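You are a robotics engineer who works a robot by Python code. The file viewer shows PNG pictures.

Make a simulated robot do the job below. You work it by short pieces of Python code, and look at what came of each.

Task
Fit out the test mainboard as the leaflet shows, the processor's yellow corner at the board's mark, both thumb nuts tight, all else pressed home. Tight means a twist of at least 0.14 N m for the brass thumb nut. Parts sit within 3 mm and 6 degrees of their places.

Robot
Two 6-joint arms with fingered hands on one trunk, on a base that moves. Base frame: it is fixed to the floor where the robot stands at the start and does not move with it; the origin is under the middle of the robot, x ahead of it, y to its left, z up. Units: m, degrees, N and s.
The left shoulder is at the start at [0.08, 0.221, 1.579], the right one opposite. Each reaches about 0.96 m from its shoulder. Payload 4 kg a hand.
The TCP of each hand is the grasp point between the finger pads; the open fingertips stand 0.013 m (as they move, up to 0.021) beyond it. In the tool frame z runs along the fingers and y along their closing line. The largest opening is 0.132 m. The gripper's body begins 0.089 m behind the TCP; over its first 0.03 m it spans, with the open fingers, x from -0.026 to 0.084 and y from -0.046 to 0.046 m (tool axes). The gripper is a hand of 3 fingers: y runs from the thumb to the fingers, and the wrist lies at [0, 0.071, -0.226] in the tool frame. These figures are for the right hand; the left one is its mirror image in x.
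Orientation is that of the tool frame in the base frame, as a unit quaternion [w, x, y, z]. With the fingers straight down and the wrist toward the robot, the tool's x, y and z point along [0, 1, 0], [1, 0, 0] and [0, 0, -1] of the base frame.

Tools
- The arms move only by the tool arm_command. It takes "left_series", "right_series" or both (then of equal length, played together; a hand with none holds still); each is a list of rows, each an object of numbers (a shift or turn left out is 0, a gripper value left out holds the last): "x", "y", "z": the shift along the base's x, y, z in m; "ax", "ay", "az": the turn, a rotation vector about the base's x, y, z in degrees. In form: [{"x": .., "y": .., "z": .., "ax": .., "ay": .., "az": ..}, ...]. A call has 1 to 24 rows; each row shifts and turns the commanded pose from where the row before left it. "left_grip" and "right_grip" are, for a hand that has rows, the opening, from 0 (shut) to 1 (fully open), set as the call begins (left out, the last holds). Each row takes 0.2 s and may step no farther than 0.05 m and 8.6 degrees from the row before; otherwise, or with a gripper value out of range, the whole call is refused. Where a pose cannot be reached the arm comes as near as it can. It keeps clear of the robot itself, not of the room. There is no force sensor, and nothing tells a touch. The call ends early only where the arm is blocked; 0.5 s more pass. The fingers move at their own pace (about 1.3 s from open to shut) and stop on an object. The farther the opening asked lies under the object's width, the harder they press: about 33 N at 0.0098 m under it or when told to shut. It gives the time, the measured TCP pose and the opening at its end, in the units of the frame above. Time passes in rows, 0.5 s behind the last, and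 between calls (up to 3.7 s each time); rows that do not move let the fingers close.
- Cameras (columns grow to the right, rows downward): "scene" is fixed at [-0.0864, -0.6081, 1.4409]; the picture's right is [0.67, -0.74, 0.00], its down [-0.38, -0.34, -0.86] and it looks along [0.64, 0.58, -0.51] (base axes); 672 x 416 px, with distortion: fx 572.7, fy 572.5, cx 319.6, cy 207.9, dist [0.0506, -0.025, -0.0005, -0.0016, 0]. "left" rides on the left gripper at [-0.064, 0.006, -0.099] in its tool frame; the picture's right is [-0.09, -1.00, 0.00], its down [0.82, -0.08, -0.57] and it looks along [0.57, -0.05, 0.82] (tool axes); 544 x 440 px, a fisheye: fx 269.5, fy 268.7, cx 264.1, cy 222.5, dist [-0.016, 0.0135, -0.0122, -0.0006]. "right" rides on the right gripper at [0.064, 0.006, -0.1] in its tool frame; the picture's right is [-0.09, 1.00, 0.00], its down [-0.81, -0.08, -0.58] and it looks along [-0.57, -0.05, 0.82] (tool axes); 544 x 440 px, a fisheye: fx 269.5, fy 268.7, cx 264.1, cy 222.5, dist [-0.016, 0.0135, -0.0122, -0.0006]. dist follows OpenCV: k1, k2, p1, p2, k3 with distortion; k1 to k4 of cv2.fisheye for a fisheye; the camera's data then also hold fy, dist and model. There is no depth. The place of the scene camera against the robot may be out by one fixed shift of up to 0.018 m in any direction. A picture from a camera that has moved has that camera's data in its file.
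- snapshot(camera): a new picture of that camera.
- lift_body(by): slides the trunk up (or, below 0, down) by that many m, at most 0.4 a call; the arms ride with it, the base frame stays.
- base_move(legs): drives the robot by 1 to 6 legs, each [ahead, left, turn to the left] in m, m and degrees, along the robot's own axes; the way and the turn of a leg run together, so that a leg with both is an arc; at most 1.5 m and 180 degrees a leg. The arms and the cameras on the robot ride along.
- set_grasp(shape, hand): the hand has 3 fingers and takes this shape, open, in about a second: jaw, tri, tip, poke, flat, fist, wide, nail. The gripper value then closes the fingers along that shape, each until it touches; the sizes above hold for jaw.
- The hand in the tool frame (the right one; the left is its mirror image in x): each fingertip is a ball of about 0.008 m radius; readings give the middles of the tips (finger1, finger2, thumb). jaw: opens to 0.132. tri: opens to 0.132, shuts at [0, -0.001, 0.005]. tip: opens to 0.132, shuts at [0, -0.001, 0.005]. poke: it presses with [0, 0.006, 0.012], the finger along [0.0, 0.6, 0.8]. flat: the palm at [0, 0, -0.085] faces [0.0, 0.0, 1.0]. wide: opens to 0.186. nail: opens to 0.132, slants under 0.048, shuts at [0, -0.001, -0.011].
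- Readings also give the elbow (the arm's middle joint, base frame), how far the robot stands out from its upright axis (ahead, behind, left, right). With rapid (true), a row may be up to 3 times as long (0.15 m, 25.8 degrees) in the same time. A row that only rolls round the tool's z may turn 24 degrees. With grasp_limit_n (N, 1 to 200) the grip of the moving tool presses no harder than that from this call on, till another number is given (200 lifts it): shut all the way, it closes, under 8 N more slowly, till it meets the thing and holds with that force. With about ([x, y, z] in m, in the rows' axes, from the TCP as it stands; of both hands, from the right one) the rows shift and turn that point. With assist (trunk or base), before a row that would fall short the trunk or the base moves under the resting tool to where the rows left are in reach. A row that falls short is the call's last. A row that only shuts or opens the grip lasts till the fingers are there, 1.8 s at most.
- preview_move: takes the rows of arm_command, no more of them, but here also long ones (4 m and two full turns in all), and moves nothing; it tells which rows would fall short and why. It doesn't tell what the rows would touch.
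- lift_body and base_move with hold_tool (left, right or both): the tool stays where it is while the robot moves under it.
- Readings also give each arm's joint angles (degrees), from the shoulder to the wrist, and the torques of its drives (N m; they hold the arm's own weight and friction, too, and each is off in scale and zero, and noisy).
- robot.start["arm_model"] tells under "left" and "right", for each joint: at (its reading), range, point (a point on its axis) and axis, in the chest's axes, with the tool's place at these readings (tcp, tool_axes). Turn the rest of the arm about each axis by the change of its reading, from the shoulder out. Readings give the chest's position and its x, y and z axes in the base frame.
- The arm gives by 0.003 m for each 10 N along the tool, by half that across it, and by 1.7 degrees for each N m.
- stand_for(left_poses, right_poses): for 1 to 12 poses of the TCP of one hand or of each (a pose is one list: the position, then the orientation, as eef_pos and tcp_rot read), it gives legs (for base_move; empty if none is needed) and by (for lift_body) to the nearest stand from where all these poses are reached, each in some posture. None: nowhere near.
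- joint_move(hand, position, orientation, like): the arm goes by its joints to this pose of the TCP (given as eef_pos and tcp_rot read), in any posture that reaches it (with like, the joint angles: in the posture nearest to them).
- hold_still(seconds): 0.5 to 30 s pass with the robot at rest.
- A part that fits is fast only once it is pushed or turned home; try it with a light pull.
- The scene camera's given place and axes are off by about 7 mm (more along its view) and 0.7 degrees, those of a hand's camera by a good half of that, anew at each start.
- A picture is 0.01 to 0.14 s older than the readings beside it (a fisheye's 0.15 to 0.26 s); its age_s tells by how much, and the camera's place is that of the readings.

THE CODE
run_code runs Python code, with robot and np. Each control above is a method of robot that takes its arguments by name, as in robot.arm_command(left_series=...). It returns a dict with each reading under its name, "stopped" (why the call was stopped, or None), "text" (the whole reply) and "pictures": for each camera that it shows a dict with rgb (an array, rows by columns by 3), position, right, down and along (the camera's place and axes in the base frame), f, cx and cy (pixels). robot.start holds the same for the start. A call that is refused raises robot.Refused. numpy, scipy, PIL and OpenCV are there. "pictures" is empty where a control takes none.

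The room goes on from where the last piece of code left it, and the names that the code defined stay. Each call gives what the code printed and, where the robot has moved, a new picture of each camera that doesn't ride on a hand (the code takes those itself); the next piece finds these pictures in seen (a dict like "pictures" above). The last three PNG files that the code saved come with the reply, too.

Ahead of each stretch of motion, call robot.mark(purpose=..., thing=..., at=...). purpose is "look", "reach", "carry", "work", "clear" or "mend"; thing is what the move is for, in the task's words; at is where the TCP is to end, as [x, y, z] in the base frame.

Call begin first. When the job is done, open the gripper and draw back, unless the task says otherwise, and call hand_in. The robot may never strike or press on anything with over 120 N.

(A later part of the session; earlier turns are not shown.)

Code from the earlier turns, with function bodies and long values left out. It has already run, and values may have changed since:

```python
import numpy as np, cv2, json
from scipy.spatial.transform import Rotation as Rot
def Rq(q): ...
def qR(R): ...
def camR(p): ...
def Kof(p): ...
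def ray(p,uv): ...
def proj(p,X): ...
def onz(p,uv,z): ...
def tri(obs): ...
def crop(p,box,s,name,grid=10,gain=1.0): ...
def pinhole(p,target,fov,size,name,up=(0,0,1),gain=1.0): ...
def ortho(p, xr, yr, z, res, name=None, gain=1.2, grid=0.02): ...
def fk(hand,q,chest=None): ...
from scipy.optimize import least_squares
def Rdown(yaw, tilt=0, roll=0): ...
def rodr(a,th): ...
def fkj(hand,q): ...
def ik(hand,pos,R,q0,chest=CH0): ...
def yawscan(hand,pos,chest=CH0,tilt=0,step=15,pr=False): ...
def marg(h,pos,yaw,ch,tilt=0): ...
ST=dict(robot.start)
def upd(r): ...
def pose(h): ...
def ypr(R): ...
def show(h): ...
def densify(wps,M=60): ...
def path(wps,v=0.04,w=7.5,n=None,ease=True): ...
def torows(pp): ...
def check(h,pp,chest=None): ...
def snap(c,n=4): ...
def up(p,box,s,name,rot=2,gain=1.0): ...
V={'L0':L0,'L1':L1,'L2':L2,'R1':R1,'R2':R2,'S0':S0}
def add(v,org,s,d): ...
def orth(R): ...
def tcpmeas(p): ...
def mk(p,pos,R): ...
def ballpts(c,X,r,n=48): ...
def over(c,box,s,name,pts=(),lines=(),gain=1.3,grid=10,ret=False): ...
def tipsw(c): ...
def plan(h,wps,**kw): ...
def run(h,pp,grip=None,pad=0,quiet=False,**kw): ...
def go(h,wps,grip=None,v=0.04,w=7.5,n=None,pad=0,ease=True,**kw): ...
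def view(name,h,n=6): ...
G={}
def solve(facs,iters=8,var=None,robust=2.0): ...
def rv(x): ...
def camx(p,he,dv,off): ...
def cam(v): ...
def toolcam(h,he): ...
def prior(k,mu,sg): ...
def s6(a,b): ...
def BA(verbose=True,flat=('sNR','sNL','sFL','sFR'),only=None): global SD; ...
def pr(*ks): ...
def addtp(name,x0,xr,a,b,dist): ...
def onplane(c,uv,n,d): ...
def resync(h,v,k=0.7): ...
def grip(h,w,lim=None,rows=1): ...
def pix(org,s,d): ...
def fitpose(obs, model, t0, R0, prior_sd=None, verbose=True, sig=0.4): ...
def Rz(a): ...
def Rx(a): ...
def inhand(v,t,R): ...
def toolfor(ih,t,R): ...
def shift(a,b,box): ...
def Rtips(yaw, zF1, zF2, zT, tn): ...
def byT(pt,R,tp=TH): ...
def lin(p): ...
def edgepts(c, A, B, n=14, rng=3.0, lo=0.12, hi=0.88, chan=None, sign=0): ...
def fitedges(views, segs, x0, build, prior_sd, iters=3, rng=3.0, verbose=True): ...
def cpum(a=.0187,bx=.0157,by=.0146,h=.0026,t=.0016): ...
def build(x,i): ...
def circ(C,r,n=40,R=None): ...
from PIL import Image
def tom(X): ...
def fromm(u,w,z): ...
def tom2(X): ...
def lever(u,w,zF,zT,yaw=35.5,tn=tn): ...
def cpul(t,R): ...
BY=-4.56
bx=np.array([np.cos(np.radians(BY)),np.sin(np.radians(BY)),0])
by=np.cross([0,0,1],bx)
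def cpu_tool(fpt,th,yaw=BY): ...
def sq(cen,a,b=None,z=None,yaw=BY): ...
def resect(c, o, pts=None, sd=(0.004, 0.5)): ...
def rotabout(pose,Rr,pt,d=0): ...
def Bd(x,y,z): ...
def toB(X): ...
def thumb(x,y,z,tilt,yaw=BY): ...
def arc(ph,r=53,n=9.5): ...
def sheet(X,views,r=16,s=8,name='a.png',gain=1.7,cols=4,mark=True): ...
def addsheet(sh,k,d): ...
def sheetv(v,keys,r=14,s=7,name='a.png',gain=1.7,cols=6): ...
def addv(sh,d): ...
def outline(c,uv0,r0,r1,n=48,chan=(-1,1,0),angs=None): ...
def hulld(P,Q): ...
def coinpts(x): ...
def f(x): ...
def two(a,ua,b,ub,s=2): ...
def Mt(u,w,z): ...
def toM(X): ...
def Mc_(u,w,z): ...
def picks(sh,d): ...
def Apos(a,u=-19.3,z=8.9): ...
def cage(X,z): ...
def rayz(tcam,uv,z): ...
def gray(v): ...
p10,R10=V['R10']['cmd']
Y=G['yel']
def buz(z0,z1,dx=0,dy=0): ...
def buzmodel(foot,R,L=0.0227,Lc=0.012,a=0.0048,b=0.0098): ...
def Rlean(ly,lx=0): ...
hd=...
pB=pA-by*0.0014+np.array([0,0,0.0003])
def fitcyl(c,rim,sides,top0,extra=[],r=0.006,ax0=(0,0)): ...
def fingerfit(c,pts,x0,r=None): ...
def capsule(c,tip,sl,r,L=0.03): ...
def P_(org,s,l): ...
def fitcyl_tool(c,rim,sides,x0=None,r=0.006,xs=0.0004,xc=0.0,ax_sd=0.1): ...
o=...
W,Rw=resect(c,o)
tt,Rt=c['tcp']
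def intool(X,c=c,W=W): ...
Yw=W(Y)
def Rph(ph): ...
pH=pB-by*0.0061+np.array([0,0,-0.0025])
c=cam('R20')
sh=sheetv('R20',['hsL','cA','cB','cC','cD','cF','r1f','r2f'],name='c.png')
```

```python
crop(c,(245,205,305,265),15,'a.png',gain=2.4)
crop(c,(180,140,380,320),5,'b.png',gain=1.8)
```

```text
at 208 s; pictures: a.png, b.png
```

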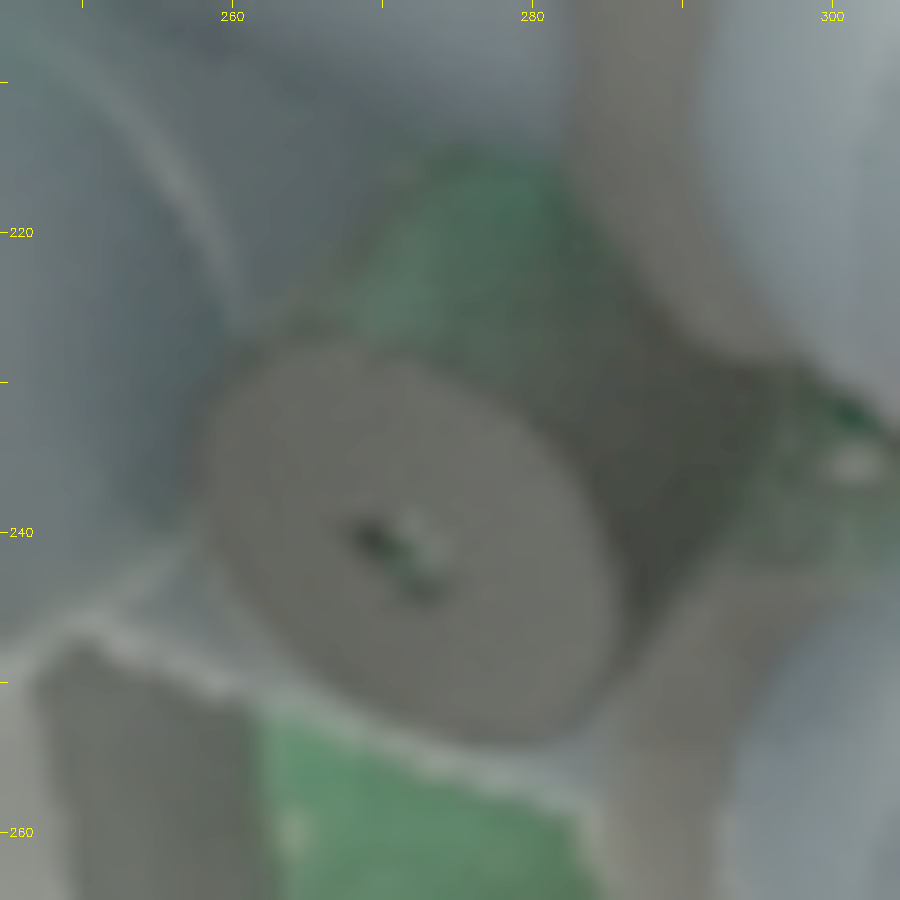

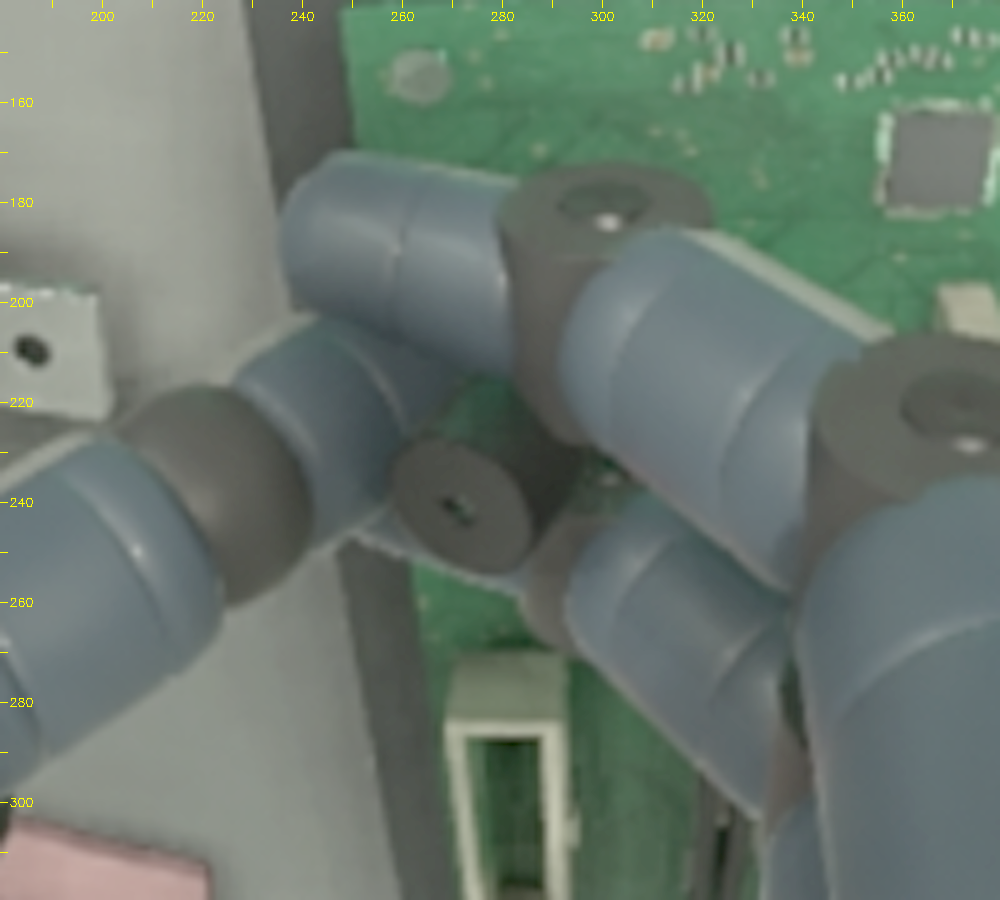

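```python
rim20=P_((245,205),15,[(187,480),(205,400),(255,358),(320,340),(400,352),(480,385),(550,435),(600,510),(622,610),(610,680),(570,730),(510,745),(420,735),(330,690),(260,625),(210,550)])
sd20=P_((245,205),15,[(320,295),(375,225),(420,165),(650,630),(700,565),(750,480)])
t20,a20=fitcyl_tool(c,rim20,sd20,r=0.0063)
print(proj(cam('S16'),(c['tcp'][0]+c['tcp'][1]@t20)[None]))
```

```text
top [  0.3   6.3 -20.2] shoulder [-0.  12.1 -9.7] foot [-0.3 17.4 -0.4] lean y -29.4 x 2.0 r 6.12 rms 0.49
[[297.49691936 268.89321004]]
at 208 s; pictures: none, as the robot has not moved
```

```python
robot.mark(purpose='mend',thing='buzzer',at=pH.tolist())
grip('right',0.0033,rows=2)
view('R21','right'); c=cam('R21')
crop(c,(255,195,325,265),13,'a.png',gain=2.4)
crop(c,(180,140,380,320),5,'b.png',gain=1.8)
```

```text
right t209.0 w 0.0024 tips [[0.012, 0.0029, 0.0018], [-0.0117, 0.0032, 0.0017], [-0.0005, -0.001, 0.0001]] at [0.4579, -0.0687, 0.8396] stopped None
at 209 s; pictures: scene, a.png, b.png
```

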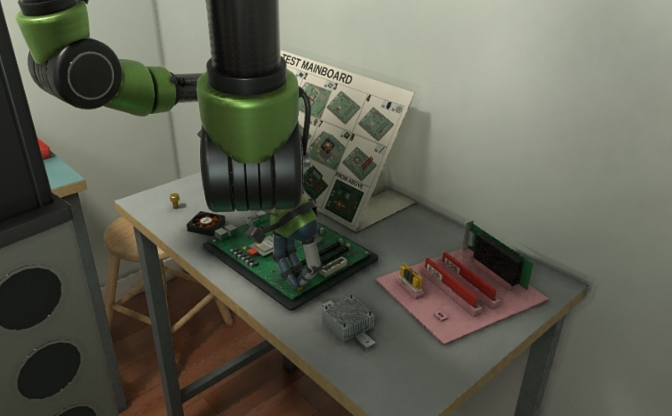

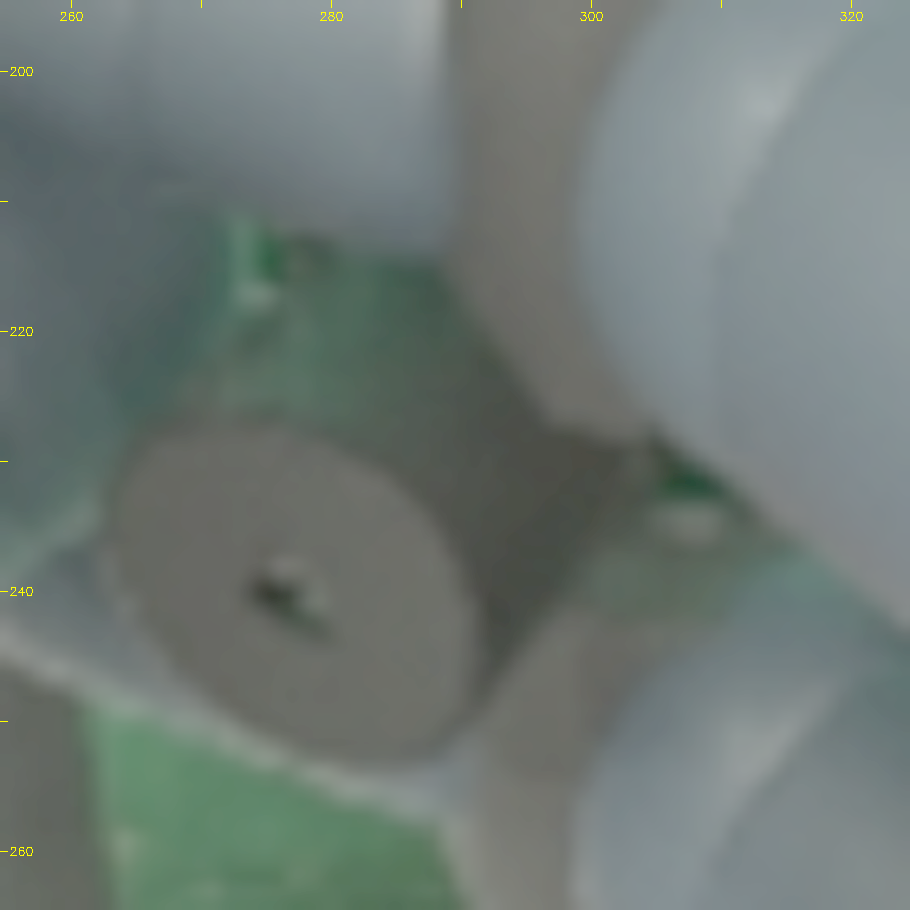

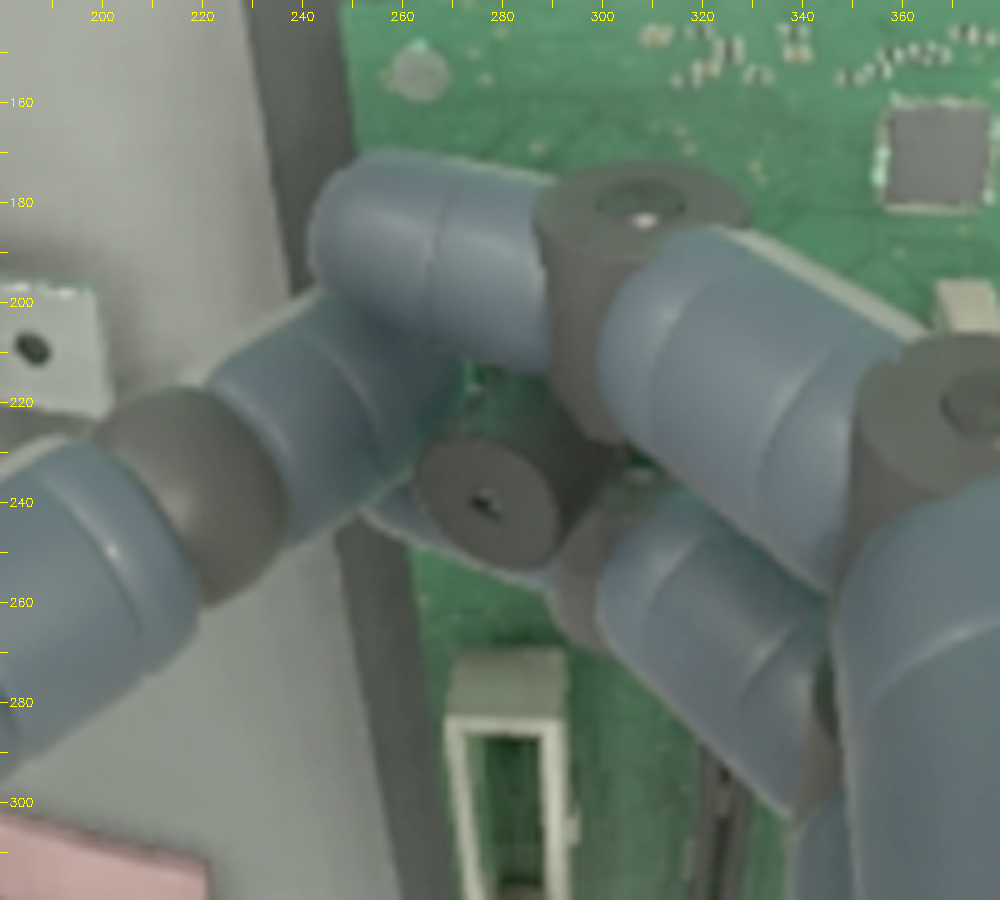

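```python
def watch(name,secs=None):
    if secs: upd(robot.hold_still(seconds=secs))
    print('t',ST['time'],ST['right_width'],ST['right_fingertips'])
    view(name,'right'); c=cam(name)
    crop(c,(250,190,325,265),12,'a.png',gain=2.4)
    return c
c=watch('R22',1.0)
crop(c,(180,140,380,320),5,'b.png',gain=1.8)
```

```text
t 210.0 0.0011 [[0.012, 0.0029, 0.0018], [-0.012, 0.0029, 0.0029], [-0.0002, -0.0018, -0.0003]]
at 210 s; pictures: scene, a.png, b.png
```

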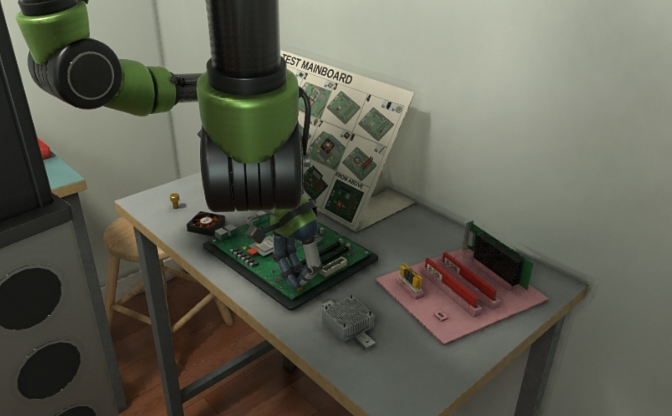

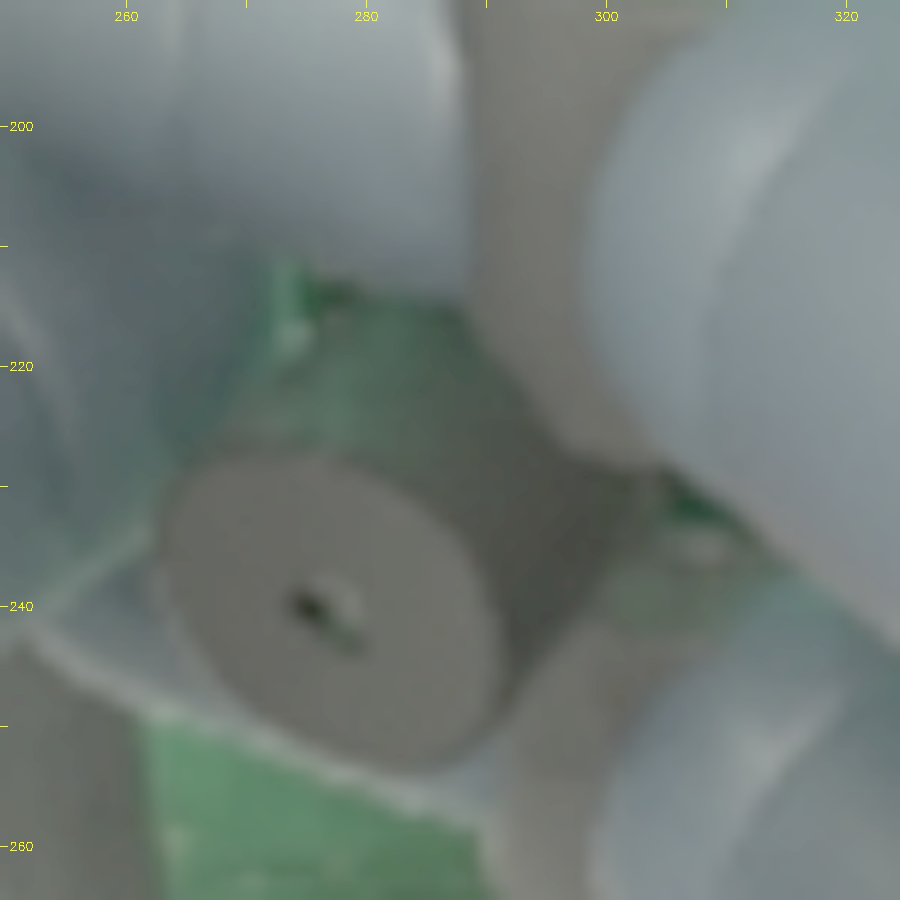

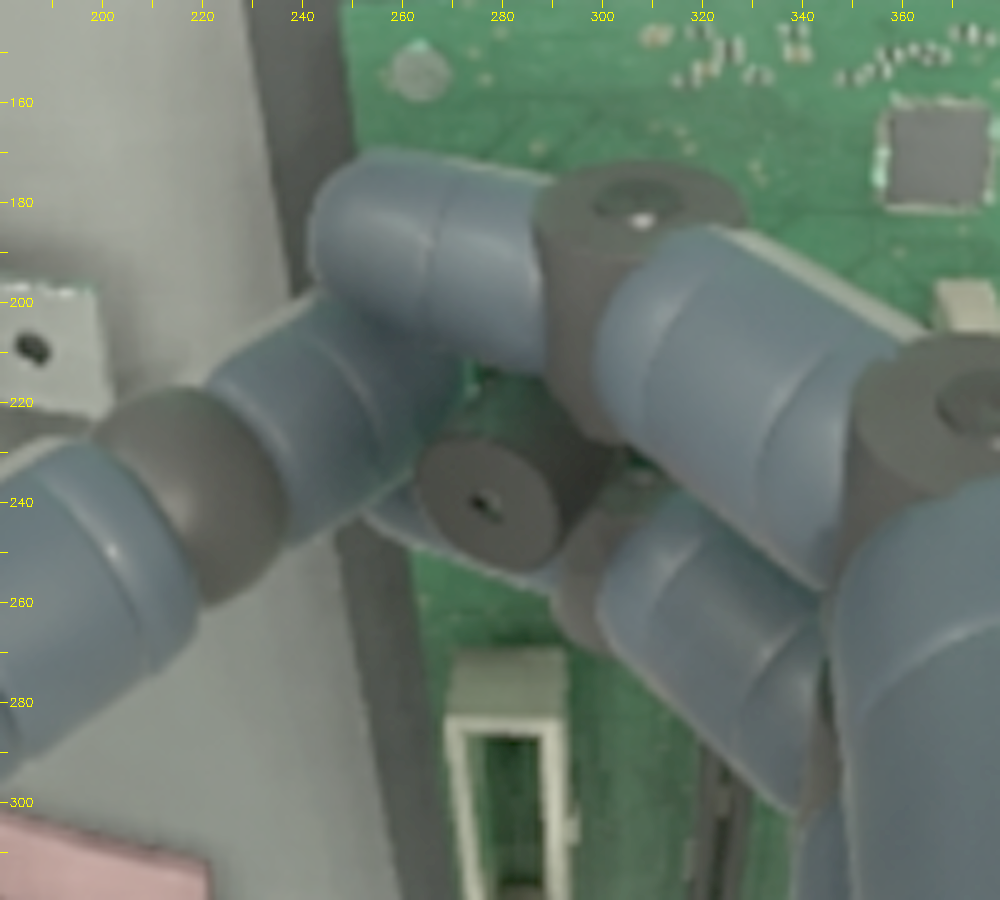

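```python
c=watch('R23',4.0)
print(shift(V['R21'],V['R23'],(268,228,290,252)),shift(V['R21'],V['R23'],(245,170,330,205)))
```

```text
t 214.0 0.0025 [[0.012, 0.0029, 0.0018], [-0.012, 0.0029, 0.0029], [-0.0002, -0.0018, -0.0003]]
(array([-0.43,  0.7 ], dtype=float32), 0.973) (array([-0.67,  0.34], dtype=float32), 0.992)
at 214 s; pictures: scene, a.png
```

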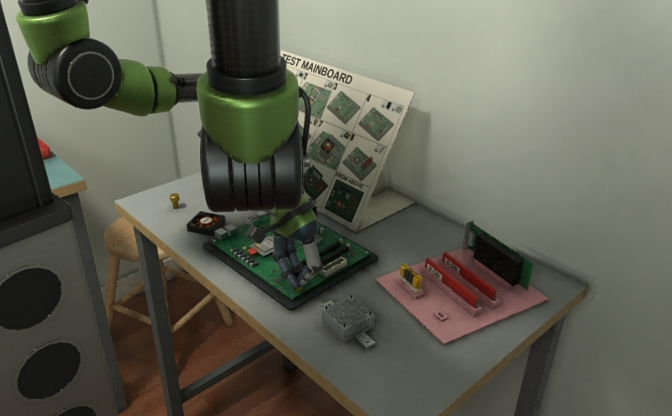

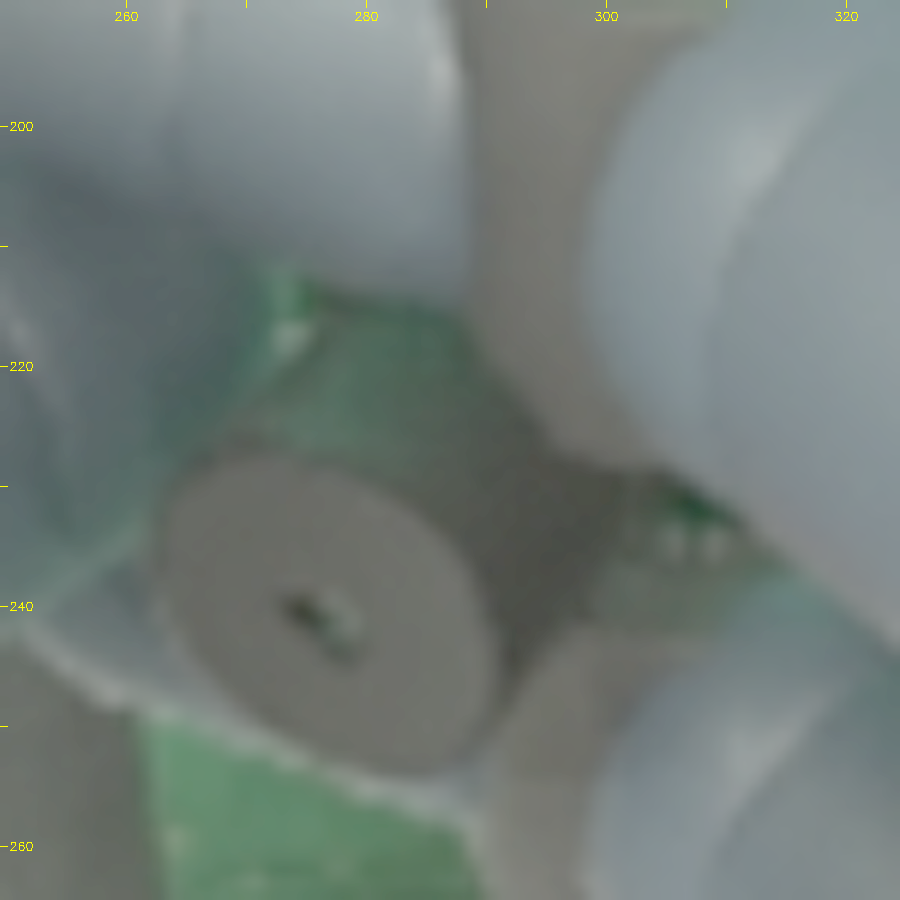

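```python
def Rpf(psi,ph): # fingers' side lowered by ph
    R=Rdown(psi); return R@Rot.from_rotvec([np.radians(ph),0,0]).as_matrix()
print(np.abs(Rpf(85.44,8)-Rph(8)).max(), np.abs(Rpf(85.44,-8)-Rph(8)).max())
q0=np.array(ST['right_joint angles']);ch=np.array(ST['chest position'])
for P in ([0.46,-0.10,0.88],[0.55,-0.3,0.9]):
  for ph in (12,28):
    for sgn in (1,-1):
        q=q0.copy();out=[]
        for psi in np.arange(0,181,15):
            q,m=ik('right',np.array(P),Rpf(85.44+sgn*psi,ph),q,ch); out.append((int(85+sgn*psi),int(m),int(q[5]),int(q[6])))
        print(P,ph,sgn,out[::2])
```

```text
1.1102230246251565e-16 0.2783462019201309
[0.46, -0.1, 0.88] 12 1 [(85, -4, -119, -47), (115, 11, -103, -65), (145, 32, -82, -81), (175, 36, -52, -101), (205, 2, -21, -169), (235, -82, -47, -254), (265, -104, -78, -276)]
[0.46, -0.1, 0.88] 12 -1 [(85, -4, -119, -47), (55, -14, -129, -24), (25, -17, -132, 1), (-5, -13, -128, 28), (-35, -2, -117, 50), (-65, 13, -101, 68), (-95, 36, -78, 83)]
[0.46, -0.1, 0.88] 28 1 [(85, -12, -127, -44), (115, 1, -113, -59), (145, 20, -94, -69), (175, 35, -64, -74), (205, 28, -7, -48), (235, -118, -58, 75), (265, -129, -90, 70)]
[0.46, -0.1, 0.88] 28 -1 [(85, -12, -127, -44), (55, -21, -136, -23), (25, -23, -138, 1), (-5, -20, -135, 26), (-35, -11, -126, 47), (-65, 3, -111, 61), (-95, 24, -90, 70)]
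[0.55, -0.3, 0.9] 12 1 [(85, 20, -94, -79), (115, 45, -69, -97), (145, 42, -40, -129), (175, -36, -32, -208), (205, -82, -59, -254), (235, -102, -86, -274), (265, -120, -107, -292)]
[0.55, -0.3, 0.9] 12 -1 [(85, 20, -94, -79), (55, 1, -113, -60), (25, -11, -126, -37), (-5, -18, -133, -9), (-35, -16, -131, 20), (-65, -8, -123, 46), (-95, 7, -107, 67)]
[0.55, -0.3, 0.9] 28 1 [(85, 12, -102, -70), (115, 38, -76, -80), (145, 38, -37, -90), (175, -88, -19, -260), (205, -104, -64, -276), (235, -113, -94, -285), (265, -126, -115, -298)]
[0.55, -0.3, 0.9] 28 -1 [(85, 12, -102, -70), (55, -5, -120, -56), (25, -16, -131, -34), (-5, -20, -135, -8), (-35, -19, -134, 17), (-65, -13, -128, 42), (-95, 0, -115, 61)]
at 214 s; pictures: none, as the robot has not moved
```

```python
def toolx(c,uv,x):
    tt,Rt=c['tcp'];o=Rt.T@(c['position']-tt); d=(ray(c,[uv])@Rt)[0]; return (o+d*(x-o[0])/d[0])*1e3
for v in ['R16','R19','R20','R23']:
    crop(cam(v),(270,150,370,230),5,'_k%s.png'%v,gain=1.8)
ims=[np.array(Image.open('_k%s.png'%v)) for v in ['R16','R19','R20','R23']]
Image.fromarray(np.vstack([np.hstack(ims[:2]),np.hstack(ims[2:])])).save('a.png')
# stud close views
cands=[]
for v in V:
    try:
        c=cam(v)
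        if c['cam']=='scene': continue
        d=np.linalg.norm(c['position']-G['studR']); uv=proj(c,G['studR'][None])[0]
        if (G['studR']-c['position'])@c['along']>0 and 30<uv[0]<510 and 30<uv[1]<410: cands.append((round(d,3),v,uv.round()))
    except Exception as e: pass
print(sorted(cands,key=lambda x:x[0])[:14])
sh=sheet(G['studR']-[0,0,0.011],[x[1] for x in sorted(cands,key=lambda x:x[0])[:36:3]],r=26,s=5,name='b.png')
```

```text
[(np.float64(0.096), 'L46', array([292.,  96.])), (np.float64(0.107), 'L44', array([276.,  93.])), (np.float64(0.109), 'L43', array([276.,  97.])), (np.float64(0.118), 'L41', array([297.,  91.])), (np.float64(0.118), 'L42', array([297.,  91.])), (np.float64(0.122), 'L45', array([237.,  85.])), (np.float64(0.128), 'L48', array([380., 199.])), (np.float64(0.149), 'L66', array([ 41., 172.])), (np.float64(0.155), 'R20', array([430., 274.])), (np.float64(0.155), 'R21', array([430., 274.])), (np.float64(0.155), 'R22', array([430., 273.])), (np.float64(0.155), 'R23', array([430., 273.])), (np.float64(0.162), 'R17', array([410., 259.])), (np.float64(0.162), 'R18', array([413., 258.]))]
at 214 s; pictures: _kR23.png, a.png, b.png
```

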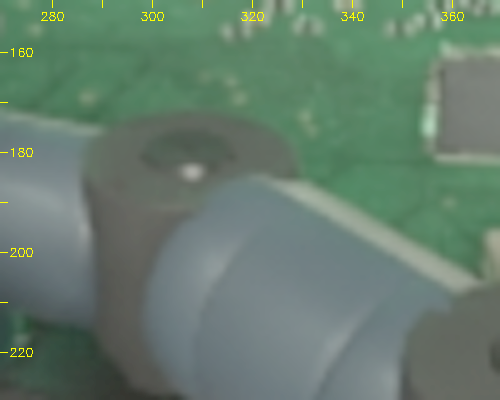

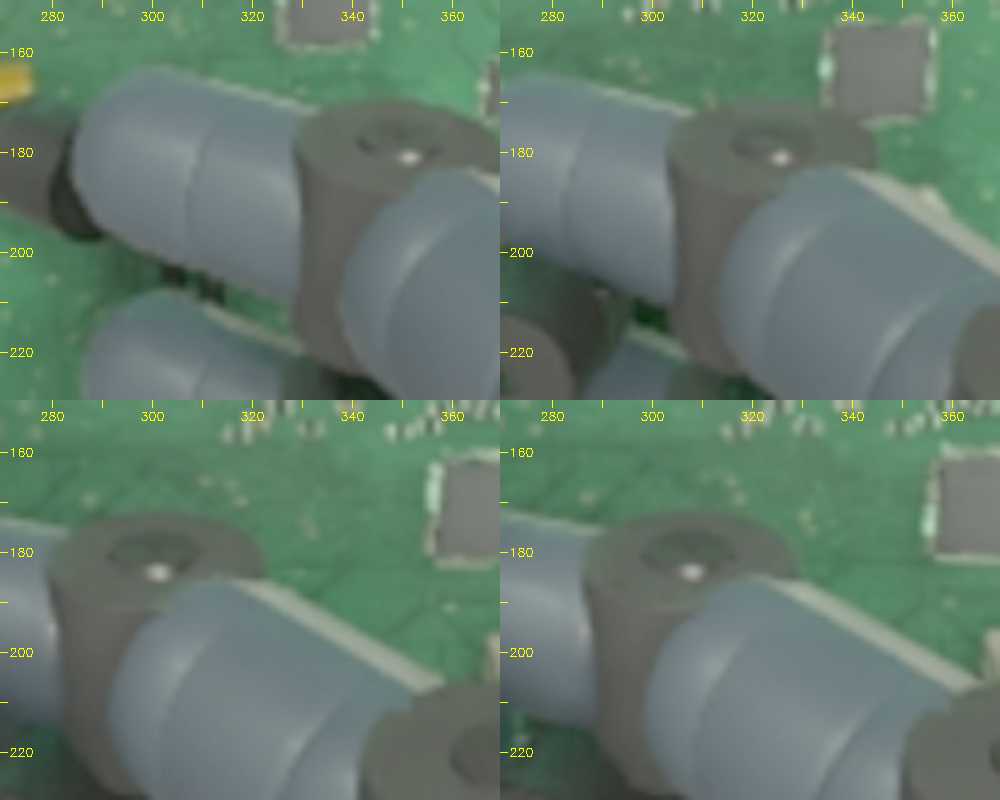

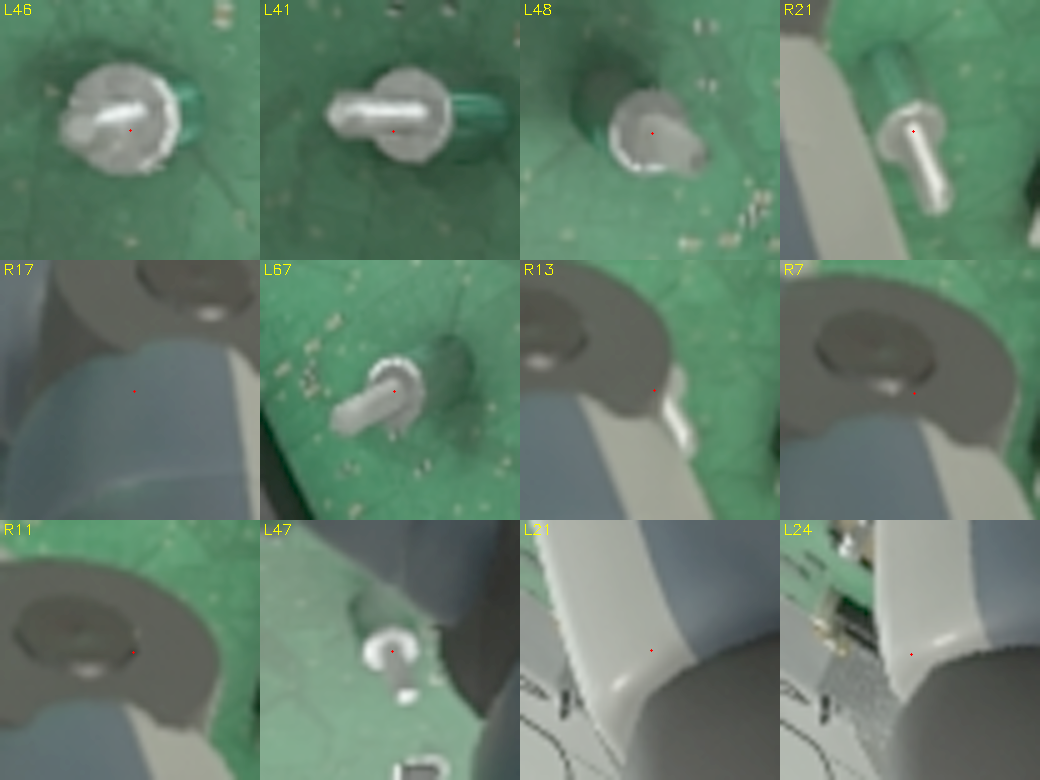

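```python
for v,uv in [('R16',(348.7,178.6)),('R19',(323.5,179.3)),('R20',(300,181.5)),('R23',(307,181.3))]:
    c=cam(v); tp=np.mean(c['st']['right_fingertips'][:2],axis=0)*1e3
    for x in (0.019,0.020,0.021):
        K=toolx(c,uv,x); print(v,tp[1:].round(1),K.round(1),'len %.1f slope %.1f'%(np.hypot(*(K-tp)[1:]),np.degrees(np.arctan2(tp[2]-K[2],K[1]-tp[1]))))
org,s=sh
ob=lambda d:[(cam(v),pix(org[v],s,{'k':XY})['k']) for v,XY in d.items()]
print('collar',tri(ob({'L46':(121,119),'L41':(408,114),'L48':(648,130),'R21':(912,131),'L67':(394,386),'L47':(390,651)})))
print('tip',tri(ob({'L46':(78,129),'L41':(342,114),'L48':(692,156),'R21':(938,200),'L67':(345,422),'L47':(407,696)})),G['studR'])
sh2=sheet(G['r1n'],['L47','L48','L49','R7','R14','R10','L67','L66'],r=20,s=6,name='a.png')
```

```text
R16 [21.2  5. ] [ 19.   37.  -10.5] len 22.2 slope 44.6
R16 [21.2  5. ] [ 20.   36.3 -12.5] len 23.2 slope 49.2
R16 [21.2  5. ] [ 21.   35.7 -14.4] len 24.3 slope 53.3
R19 [11.2  5.5] [19.  27.4 -9.8] len 22.3 slope 43.3
R19 [11.2  5.5] [ 20.   27.  -11.8] len 23.4 slope 47.5
R19 [11.2  5.5] [ 21.   26.6 -13.8] len 24.7 slope 51.4
R20 [0.2 1.9] [ 19.   18.5 -10.2] len 21.9 slope 33.6
R20 [0.2 1.9] [ 20.   18.3 -12.2] len 22.9 slope 38.0
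R20 [0.2 1.9] [ 21.   18.1 -14.2] len 24.0 slope 42.0
R23 [2.9 2.3] [ 19.   21.1 -10.5] len 22.3 slope 35.3
R23 [2.9 2.3] [ 20.   20.8 -12.5] len 23.2 slope 39.6
R23 [2.9 2.3] [ 21.   20.5 -14.4] len 24.3 slope 43.6
collar (array([0.50306172, 0.01822688, 0.8290118 ]), [1.1, 1.5, 0.6, 0.7, 0.6, 0.6])
tip (array([0.50337147, 0.01820168, 0.83978016]), [1.0, 1.5, 0.6, 0.6, 0.3, 0.8]) [0.50317588 0.01867919 0.84065588]
at 214 s; pictures: a.png
```

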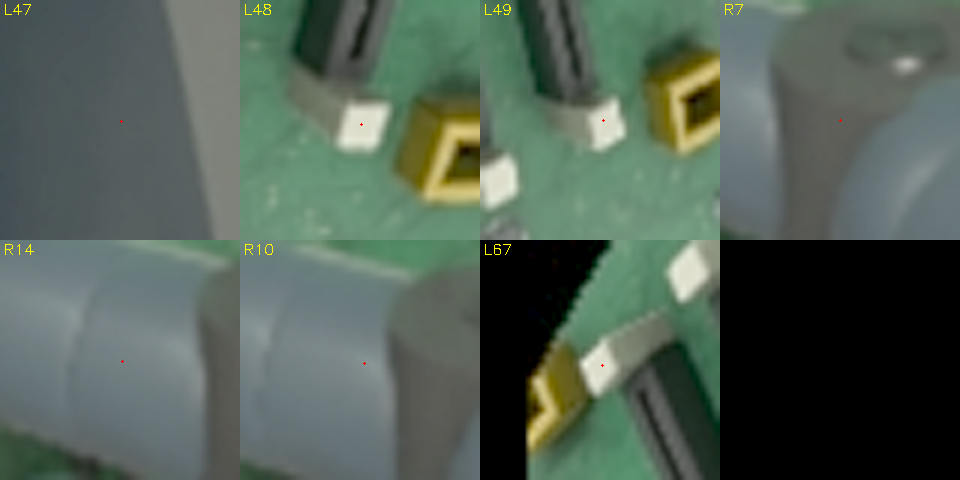

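```python
c=cam('R23')
crop(c,(232,160,342,275),8,'a.png',gain=1.8)
tt,Rt=c['tcp'];o=Rt.T@(c['position']-tt); print('cam in tool',o*1e3)
def two(uv1,uv2,dx=0.024):
    d1=(ray(c,[uv1])@Rt)[0];d2=(ray(c,[uv2])@Rt)[0]
    s=np.linalg.lstsq(np.c_[d1,-d2],np.array([dx,0,0]),rcond=None)[0]; return (o+s[0]*d1)*1e3,(o+s[1]*d2)*1e3
print(two((307.6,183.5),(307.3,234.5)))
```

```text
cam in tool [ 63.61532088   8.81082551 -98.05876017]
(array([17.61459952, 21.40226979, -9.6127199 ]), array([-6.3823159 , 21.13314756, -9.57280257]))
at 214 s; pictures: a.png
```

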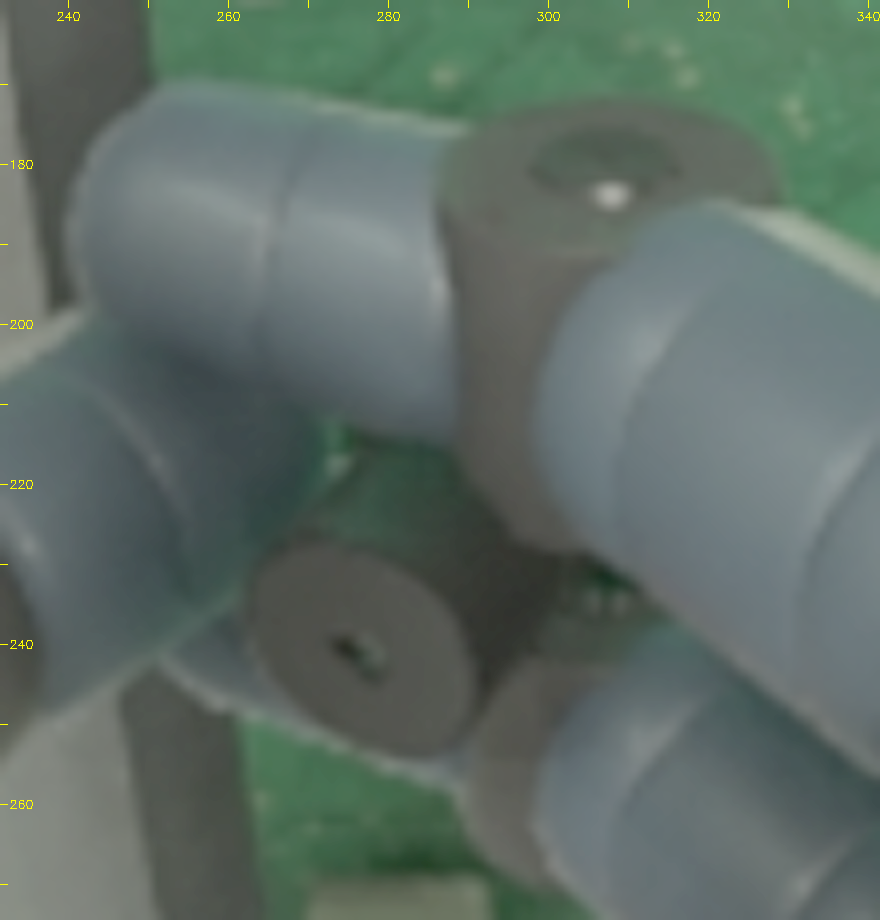

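```python
def rt(uv): return (ray(c,[uv])@Rt)[0]
o3=o*1e3
def dist_line(d,A,B):
    u=(B-A)/np.linalg.norm(B-A); n=np.cross(d,u);n/=np.linalg.norm(n); dd=(A-o3)@n
    s=np.linalg.lstsq(np.c_[d,-u],A-o3,rcond=None)[0][1]; return abs(dd),s
up=[(255,169.7),(266,171.0),(276,172.8),(288,174.8)];lo=[(262,206.5),(272,211),(280,213.5),(287,215)];fl=[(262,249),(275,253.5),(288,258)]
def f(x):
    xm,yK,zK,hl,rK,yF,zF,r0,r1=x;res=[]
    for pts,sx in ((up+lo,1),(fl,-1)):
        A=np.array([xm+12*sx,yF,zF]);B=np.array([xm+12*sx,yK,zK]);L=np.linalg.norm(B-A)
        for uv in pts:
            dd,s=dist_line(rt(uv),A,B);res.append((dd-(r0+(r1-r0)*s/L))/0.2)
    A=np.array([xm+12,yF,zF]);d=rt((240,188));res.append((np.linalg.norm(np.cross(A-o3,d))-r0)/0.2)
    for uv,xx in [((286.2,182),12+hl),((329,182.5),12+hl),((308,171.7),12+hl),((303,191),12+hl),((302,228.3),12-hl),((303,242.5),-12+hl),((302,270.5),-12-hl)]:
        d=rt(uv);P=o3+d*(xm+xx-o3[0])/d[0];res.append((np.hypot(P[1]-yK,P[2]-zK)-rK)/0.3)
    res.append(xm/1.0)
    return np.array(res)
s=least_squares(f,[0,21,-11,7,8.5,2.9,2.3,7.5,8]);print(s.x.round(2),s.fun.round(1),np.sqrt(np.diag(np.linalg.pinv(s.jac.T@s.jac))).round(2))
x=s.x;print('slope',np.degrees(np.arctan2(x[6]-x[2],x[1]-x[5])))
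rim23=P_((250,190),12,[(152,540),(170,490),(215,458),(275,450),(350,468),(420,510),(475,575),(500,660),(492,720),(455,762),(400,775),(330,760),(260,720),(200,660),(165,600)])
sd23=P_((250,190),12,[(240,405),(300,345),(530,670),(570,615),(620,530)])
t23,a23=fitcyl_tool(c,rim23,sd23,r=0.0062,xc=x[0]/1e3)
```

```text
[-2.39 21.74 -7.64  8.21  8.08  1.87  5.44  7.71  8.3 ] [-0.1  0.5 -0.1 -0.4 -2.3  0.9  1.1 -0.   1.1  0.1 -0.8 -0.   0.2  0.1 -0.   0.8  1.1 -1.  -1.1 -2.4] [0.38 0.22 0.62 0.12 0.17 0.25 0.7  0.14 0.19]
slope 33.35954097406905
top [ -2.3   8.1 -16.9] shoulder [-2.3 14.3 -6.6] foot [-2.3 19.7  2.6] lean y -30.7 x 0.0 r 6.42 rms 0.50
at 214 s; pictures: none, as the robot has not moved
```

```python
Rv=[v for v in V if V[v].get('cam')=='right']
for v in Rv: print(v,V[v]['st']['right_width'],V[v]['st']['right_shape'],V[v]['st']['right_fingertips'],ypr(cam(v)['tcp'][1]))
print(G['he_right'],G['off_right'],G['he_left'],G['off_left'])
ims=[]
for v in Rv[:9]:
    c=cam(v); over(c,(0,100,544,340),1,'_x.png',pts=[np.array(tipsw(c))],gain=1.4,grid=0); im=np.array(Image.open('_x.png')); cv2.putText(im,v,(3,14),0,.5,(255,255,0),1); ims.append(im)
while len(ims)%2: ims.append(ims[0]*0)
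Image.fromarray(np.vstack([np.hstack(ims[i:i+2]) for i in range(0,len(ims),2)])).save('a.png')
```

```text
R1 0.132 jaw [[0.0112, 0.0734, 0.005], [-0.0116, 0.0743, 0.0049], [0.0002, -0.0755, 0.0043]] (np.float64(69.84), array([ 0.2483, -0.0905, -0.9644]))
R2 0.132 jaw [[0.0112, 0.0734, 0.005], [-0.0116, 0.0743, 0.0049], [0.0002, -0.0755, 0.0043]] (np.float64(69.73), array([ 0.2488, -0.089 , -0.9644]))
R3 0.132 jaw [[0.0112, 0.0734, 0.005], [-0.0116, 0.0743, 0.0049], [0.0002, -0.0755, 0.0043]] (np.float64(69.75), array([ 0.2457, -0.0898, -0.9652]))
R4 0.0237 jaw [[0.0118, 0.0186, 0.0043], [-0.0121, 0.0184, 0.0042], [0.0003, -0.0196, 0.0045]] (np.float64(70.78), array([-2.0e-04, -2.4e-03, -1.0e+00]))
R5 0.0051 jaw [[0.0123, 0.0087, 0.005], [-0.012, 0.0092, 0.0045], [0.0001, -0.01, 0.0028]] (np.float64(70.75), array([ 0.0017, -0.0026, -1.    ]))
R6 0.0026 jaw [[0.0123, 0.0087, 0.005], [-0.0112, 0.0091, 0.0049], [-0.0001, -0.011, 0.004]] (np.float64(70.76), array([ 6.0e-04, -3.3e-03, -1.0e+00]))
R7 0.0022 jaw [[0.0124, 0.0091, 0.0063], [-0.0114, 0.0087, 0.0059], [-0.0001, -0.011, 0.004]] (np.float64(85.4), array([-3.e-04, -6.e-03, -1.e+00]))
R8 0.0021 jaw [[0.0125, 0.0087, 0.0048], [-0.0121, 0.0082, 0.0048], [-0.0001, -0.011, 0.004]] (np.float64(85.46), array([-8.0e-04, -5.6e-03, -1.0e+00]))
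R9 0.0021 jaw [[0.0125, 0.0087, 0.0048], [-0.0121, 0.0082, 0.0048], [-0.0001, -0.011, 0.004]] (np.float64(85.49), array([-4.0e-04, -4.8e-03, -1.0e+00]))
R10 0.014 jaw [[0.0115, 0.0148, 0.0049], [-0.0124, 0.0149, 0.0057], [-0.0008, -0.0162, 0.0048]] (np.float64(85.44), array([-0.0018, -0.0054, -1.    ]))
R11 0.0 jaw [[0.0122, 0.0003, 0.0032], [-0.012, 0.0012, 0.003], [0.0003, 0.0008, 0.0001]] (np.float64(85.47), array([-9.0e-04, -5.3e-03, -1.0e+00]))
R12 0.0 jaw [[0.0118, -0.0004, 0.0023], [-0.0121, -0.0013, 0.0024], [0.0006, 0.0028, -0.0004]] (np.float64(85.43), array([-5.0e-04, -3.4e-03, -1.0e+00]))
R13 0.0 jaw [[0.0123, -0.0018, 0.0021], [-0.0121, -0.0013, 0.0024], [-0.0001, 0.0041, -0.0015]] (np.float64(85.36), array([ 8.0e-04, -1.8e-03, -1.0e+00]))
R14 0.025 jaw [[0.0119, 0.0215, 0.0052], [-0.0121, 0.0208, 0.005], [0.0, -0.0222, 0.0037]] (np.float64(85.37), array([-0.0021, -0.0048, -1.    ]))
R15 0.0 jaw [[0.0131, 0.001, 0.0025], [-0.0122, 0.002, 0.0019], [0.0, -0.0009, 0.0005]] (np.float64(85.36), array([-0.0016, -0.0055, -1.    ]))
R16 0.0273 jaw [[0.0121, 0.0208, 0.0058], [-0.0108, 0.0216, 0.0043], [-0.0001, -0.0218, 0.0048]] (np.float64(85.32), array([-0.0014, -0.0053, -1.    ]))
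R17 0.0278 jaw [[0.0121, 0.0222, 0.0048], [-0.0108, 0.0216, 0.0043], [-0.0001, -0.0218, 0.0048]] (np.float64(85.33), array([-1.0e-04, -5.9e-03, -1.0e+00]))
R18 0.005 jaw [[0.0121, 0.0109, 0.0054], [-0.0125, 0.0113, 0.0068], [0.0003, -0.0119, 0.0035]] (np.float64(85.37), array([-0.0015, -0.005 , -1.    ]))
R19 0.0058 jaw [[0.0121, 0.0109, 0.0054], [-0.0121, 0.0114, 0.0056], [0.0003, -0.0119, 0.0035]] (np.float64(85.37), array([-0.0015, -0.005 , -1.    ]))
R20 0.0 jaw [[0.0115, 0.0004, 0.0023], [-0.012, 0.0001, 0.0015], [0.0, 0.0009, -0.0009]] (np.float64(85.39), array([-0.011 , -0.1399, -0.9901]))
R21 0.0024 jaw [[0.012, 0.0029, 0.0018], [-0.0117, 0.0032, 0.0017], [-0.0005, -0.001, 0.0001]] (np.float64(85.39), array([-0.011 , -0.1397, -0.9901]))
R22 0.0011 jaw [[0.012, 0.0029, 0.0018], [-0.012, 0.0029, 0.0029], [-0.0002, -0.0018, -0.0003]] (np.float64(85.39), array([-0.011 , -0.1396, -0.9901]))
R23 0.0025 jaw [[0.012, 0.0029, 0.0018], [-0.012, 0.0029, 0.0029], [-0.0002, -0.0018, -0.0003]] (np.float64(85.39), array([-0.011 , -0.1397, -0.9901]))
[-0.00058468  0.00251083  0.00144124 -0.00907006 -0.0011121   0.00316737] [-4.35767179e-05  3.89547557e-04 -6.29655522e-04  1.30534299e-04  5.10410497e-04  7.05946885e-05] [-0.00027732 -0.0008902   0.00127499  0.00746853 -0.00197394 -0.00129235] [ 2.33806535e-08 -3.66807503e-08  7.11900438e-08 -5.99555160e-08  2.18555969e-08  3.01224461e-08]
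at 214 s; pictures: _x.png, a.png
```

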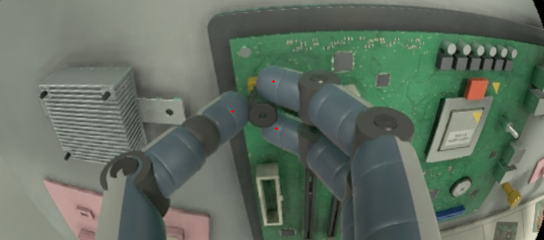

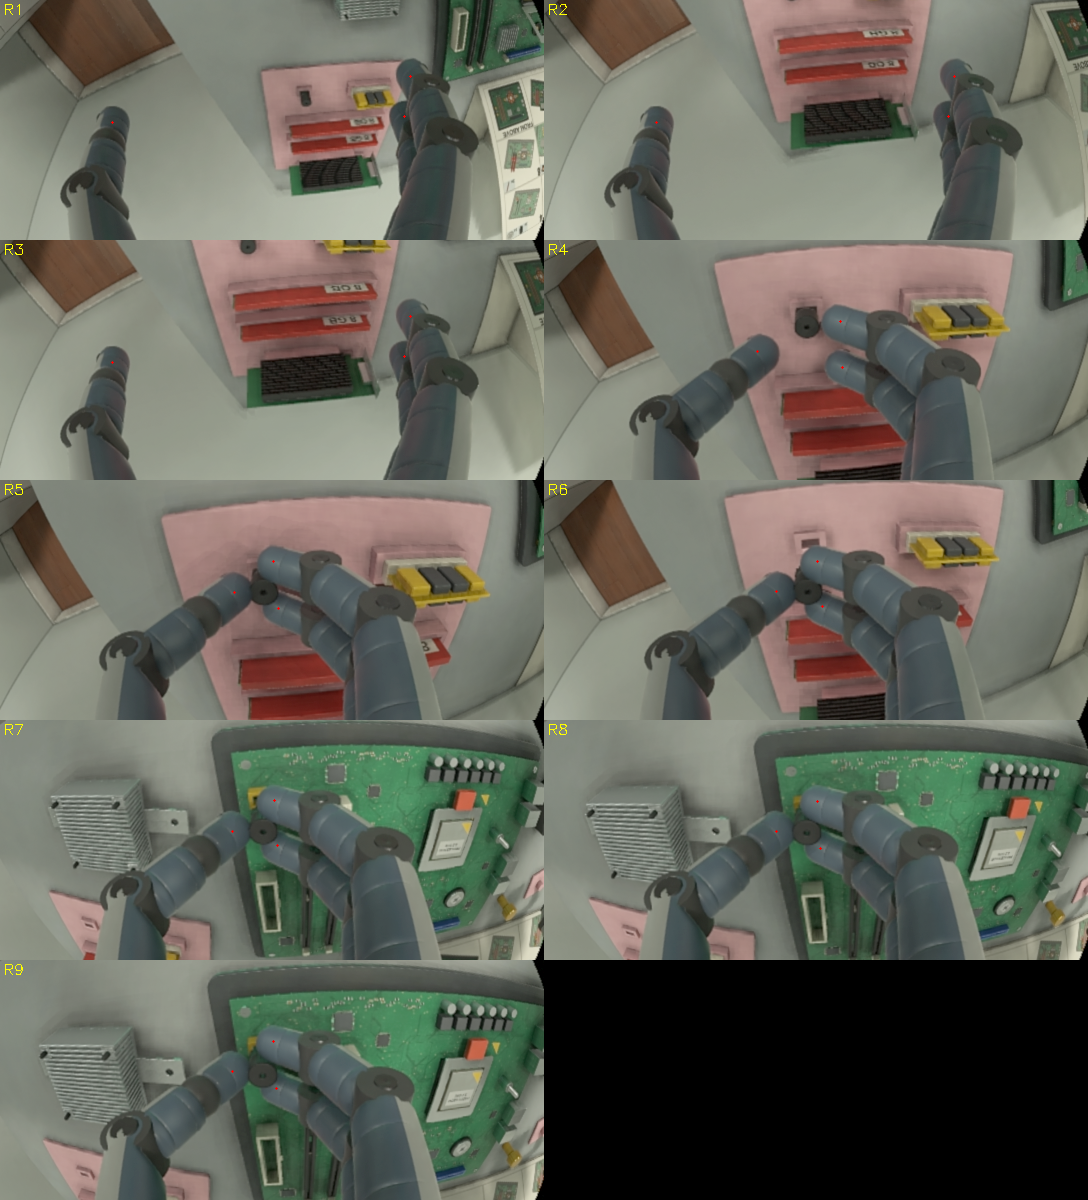

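```python
from scipy.ndimage import map_coordinates, gaussian_filter
def tipedge(c,C,r,a0,a1,rng=0.0022):
    # radial edge search round a sphere; angles in picture (deg, 0=right, 90=down)
    o=c['position'];v=(C-o);D=np.linalg.norm(v);v/=D
    u=c['right']-v*(c['right']@v);u/=np.linalg.norm(u);w=np.cross(v,u)
    im=gaussian_filter(c['rgb'].astype(float),(0.5,0.5,0));out=[]
    for a in np.radians(np.linspace(a0,a1,15)):
        rs=np.linspace(r-rng,r+rng,45);P=C+np.outer(rs,np.cos(a)*u+np.sin(a)*w);uv=proj(c,P)
        pr=np.stack([map_coordinates(im[...,k],[uv[:,1],uv[:,0]],order=3) for k in range(3)],1)
        g=np.linalg.norm(np.gradient(pr,axis=0),axis=1);i=int(np.argmax(g))
        if 2<i<42: out.append(uv[i])
    return np.array(out)
def spherefit(c,uv):
    d=ray(c,uv)
    for it in range(3):
        n=np.linalg.lstsq(d,np.ones(len(d)),rcond=None)[0];ca=1/np.linalg.norm(n);n*=ca
        e=np.arccos(d@n)-np.arccos(ca);k=np.abs(e)<max(2.0*np.std(e),0.001);d=d[k]
    return n,np.arccos(ca),np.std(e)*269
ims=[];TIPO=[]
for v,k,r,a0,a1 in [('R1',2,.009,170,370),('R2',2,.009,170,370),('R3',2,.009,170,370),('R2',0,.0075,150,340),('R3',0,.0075,150,340),('R4',0,.0075,100,280),('R4',1,.0075,110,280),('R4',2,.009,240,410),('R16',1,.0075,120,280),('R17',0,.0075,120,280),('R16',2,.009,240,400),('R10',1,.0075,110,200)]:
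    c=cam(v);C=tipsw(c)[k];uv=tipedge(c,C,r,a0,a1);n,al,sd=spherefit(c,uv)
    tt,Rt=c['tcp'];D=np.linalg.norm(C-c['position']);P=Rt.T@(c['position']+n*D-tt)*1e3
    print(v,k,'read',(np.array(c['st']['right_fingertips'][k])*1e3).round(1),'seen at same dist',P.round(1),'r %.2f sd %.2f'%(np.sin(al)*D*1e3,sd))
    TIPO.append((v,k,uv))
    p0=proj(c,C[None])[0].round().astype(int);box=(p0[0]-26,p0[1]-26,p0[0]+26,p0[1]+26);crop(c,box,5,'_x.png',gain=1.6,grid=0);im=np.array(Image.open('_x.png'))
    for q in uv: cv2.circle(im,tuple(int(a) for a in ((q-box[:2]+.5)*5-.5).round()),1,(255,0,0),-1)
    ims.append(im)
Image.fromarray(np.vstack([np.hstack(ims[i:i+4]) for i in range(0,12,4)])).save('a.png')
```

```text
R1 2 read [  0.2 -75.5   4.3] seen at same dist [ -0.4 -75.4   4. ] r 9.20 sd 0.08
R2 2 read [  0.2 -75.5   4.3] seen at same dist [ -0.5 -75.6   3.8] r 9.40 sd 0.12
R3 2 read [  0.2 -75.5   4.3] seen at same dist [ -0.5 -75.5   3.8] r 9.37 sd 0.11
R2 0 read [11.2 73.4  5. ] seen at same dist [11.4 73.9  4.8] r 7.87 sd 0.07
R3 0 read [11.2 73.4  5. ] seen at same dist [11.4 73.9  4.8] r 7.88 sd 0.09
R4 0 read [11.8 18.6  4.3] seen at same dist [11.4 17.9  4.2] r 7.65 sd 0.29
R4 1 read [-12.1  18.4   4.2] seen at same dist [-11.9  17.7   4.4] r 7.49 sd 0.34
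R4 2 read [  0.3 -19.6   4.5] seen at same dist [ -0.8 -18.9   4. ] r 9.18 sd 0.21
R16 1 read [-10.8  21.6   4.3] seen at same dist [-11.2  21.    4.1] r 8.20 sd 0.20
R17 0 read [12.1 22.2  4.8] seen at same dist [11.5 21.7  4.6] r 7.80 sd 0.30
R16 2 read [ -0.1 -21.8   4.8] seen at same dist [ -0.6 -21.6   4.6] r 8.71 sd 0.53
R10 1 read [-12.4  14.9   5.7] seen at same dist [-12.4  15.2   5.7] r 8.18 sd 0.10
at 214 s; pictures: _x.png, a.png
```

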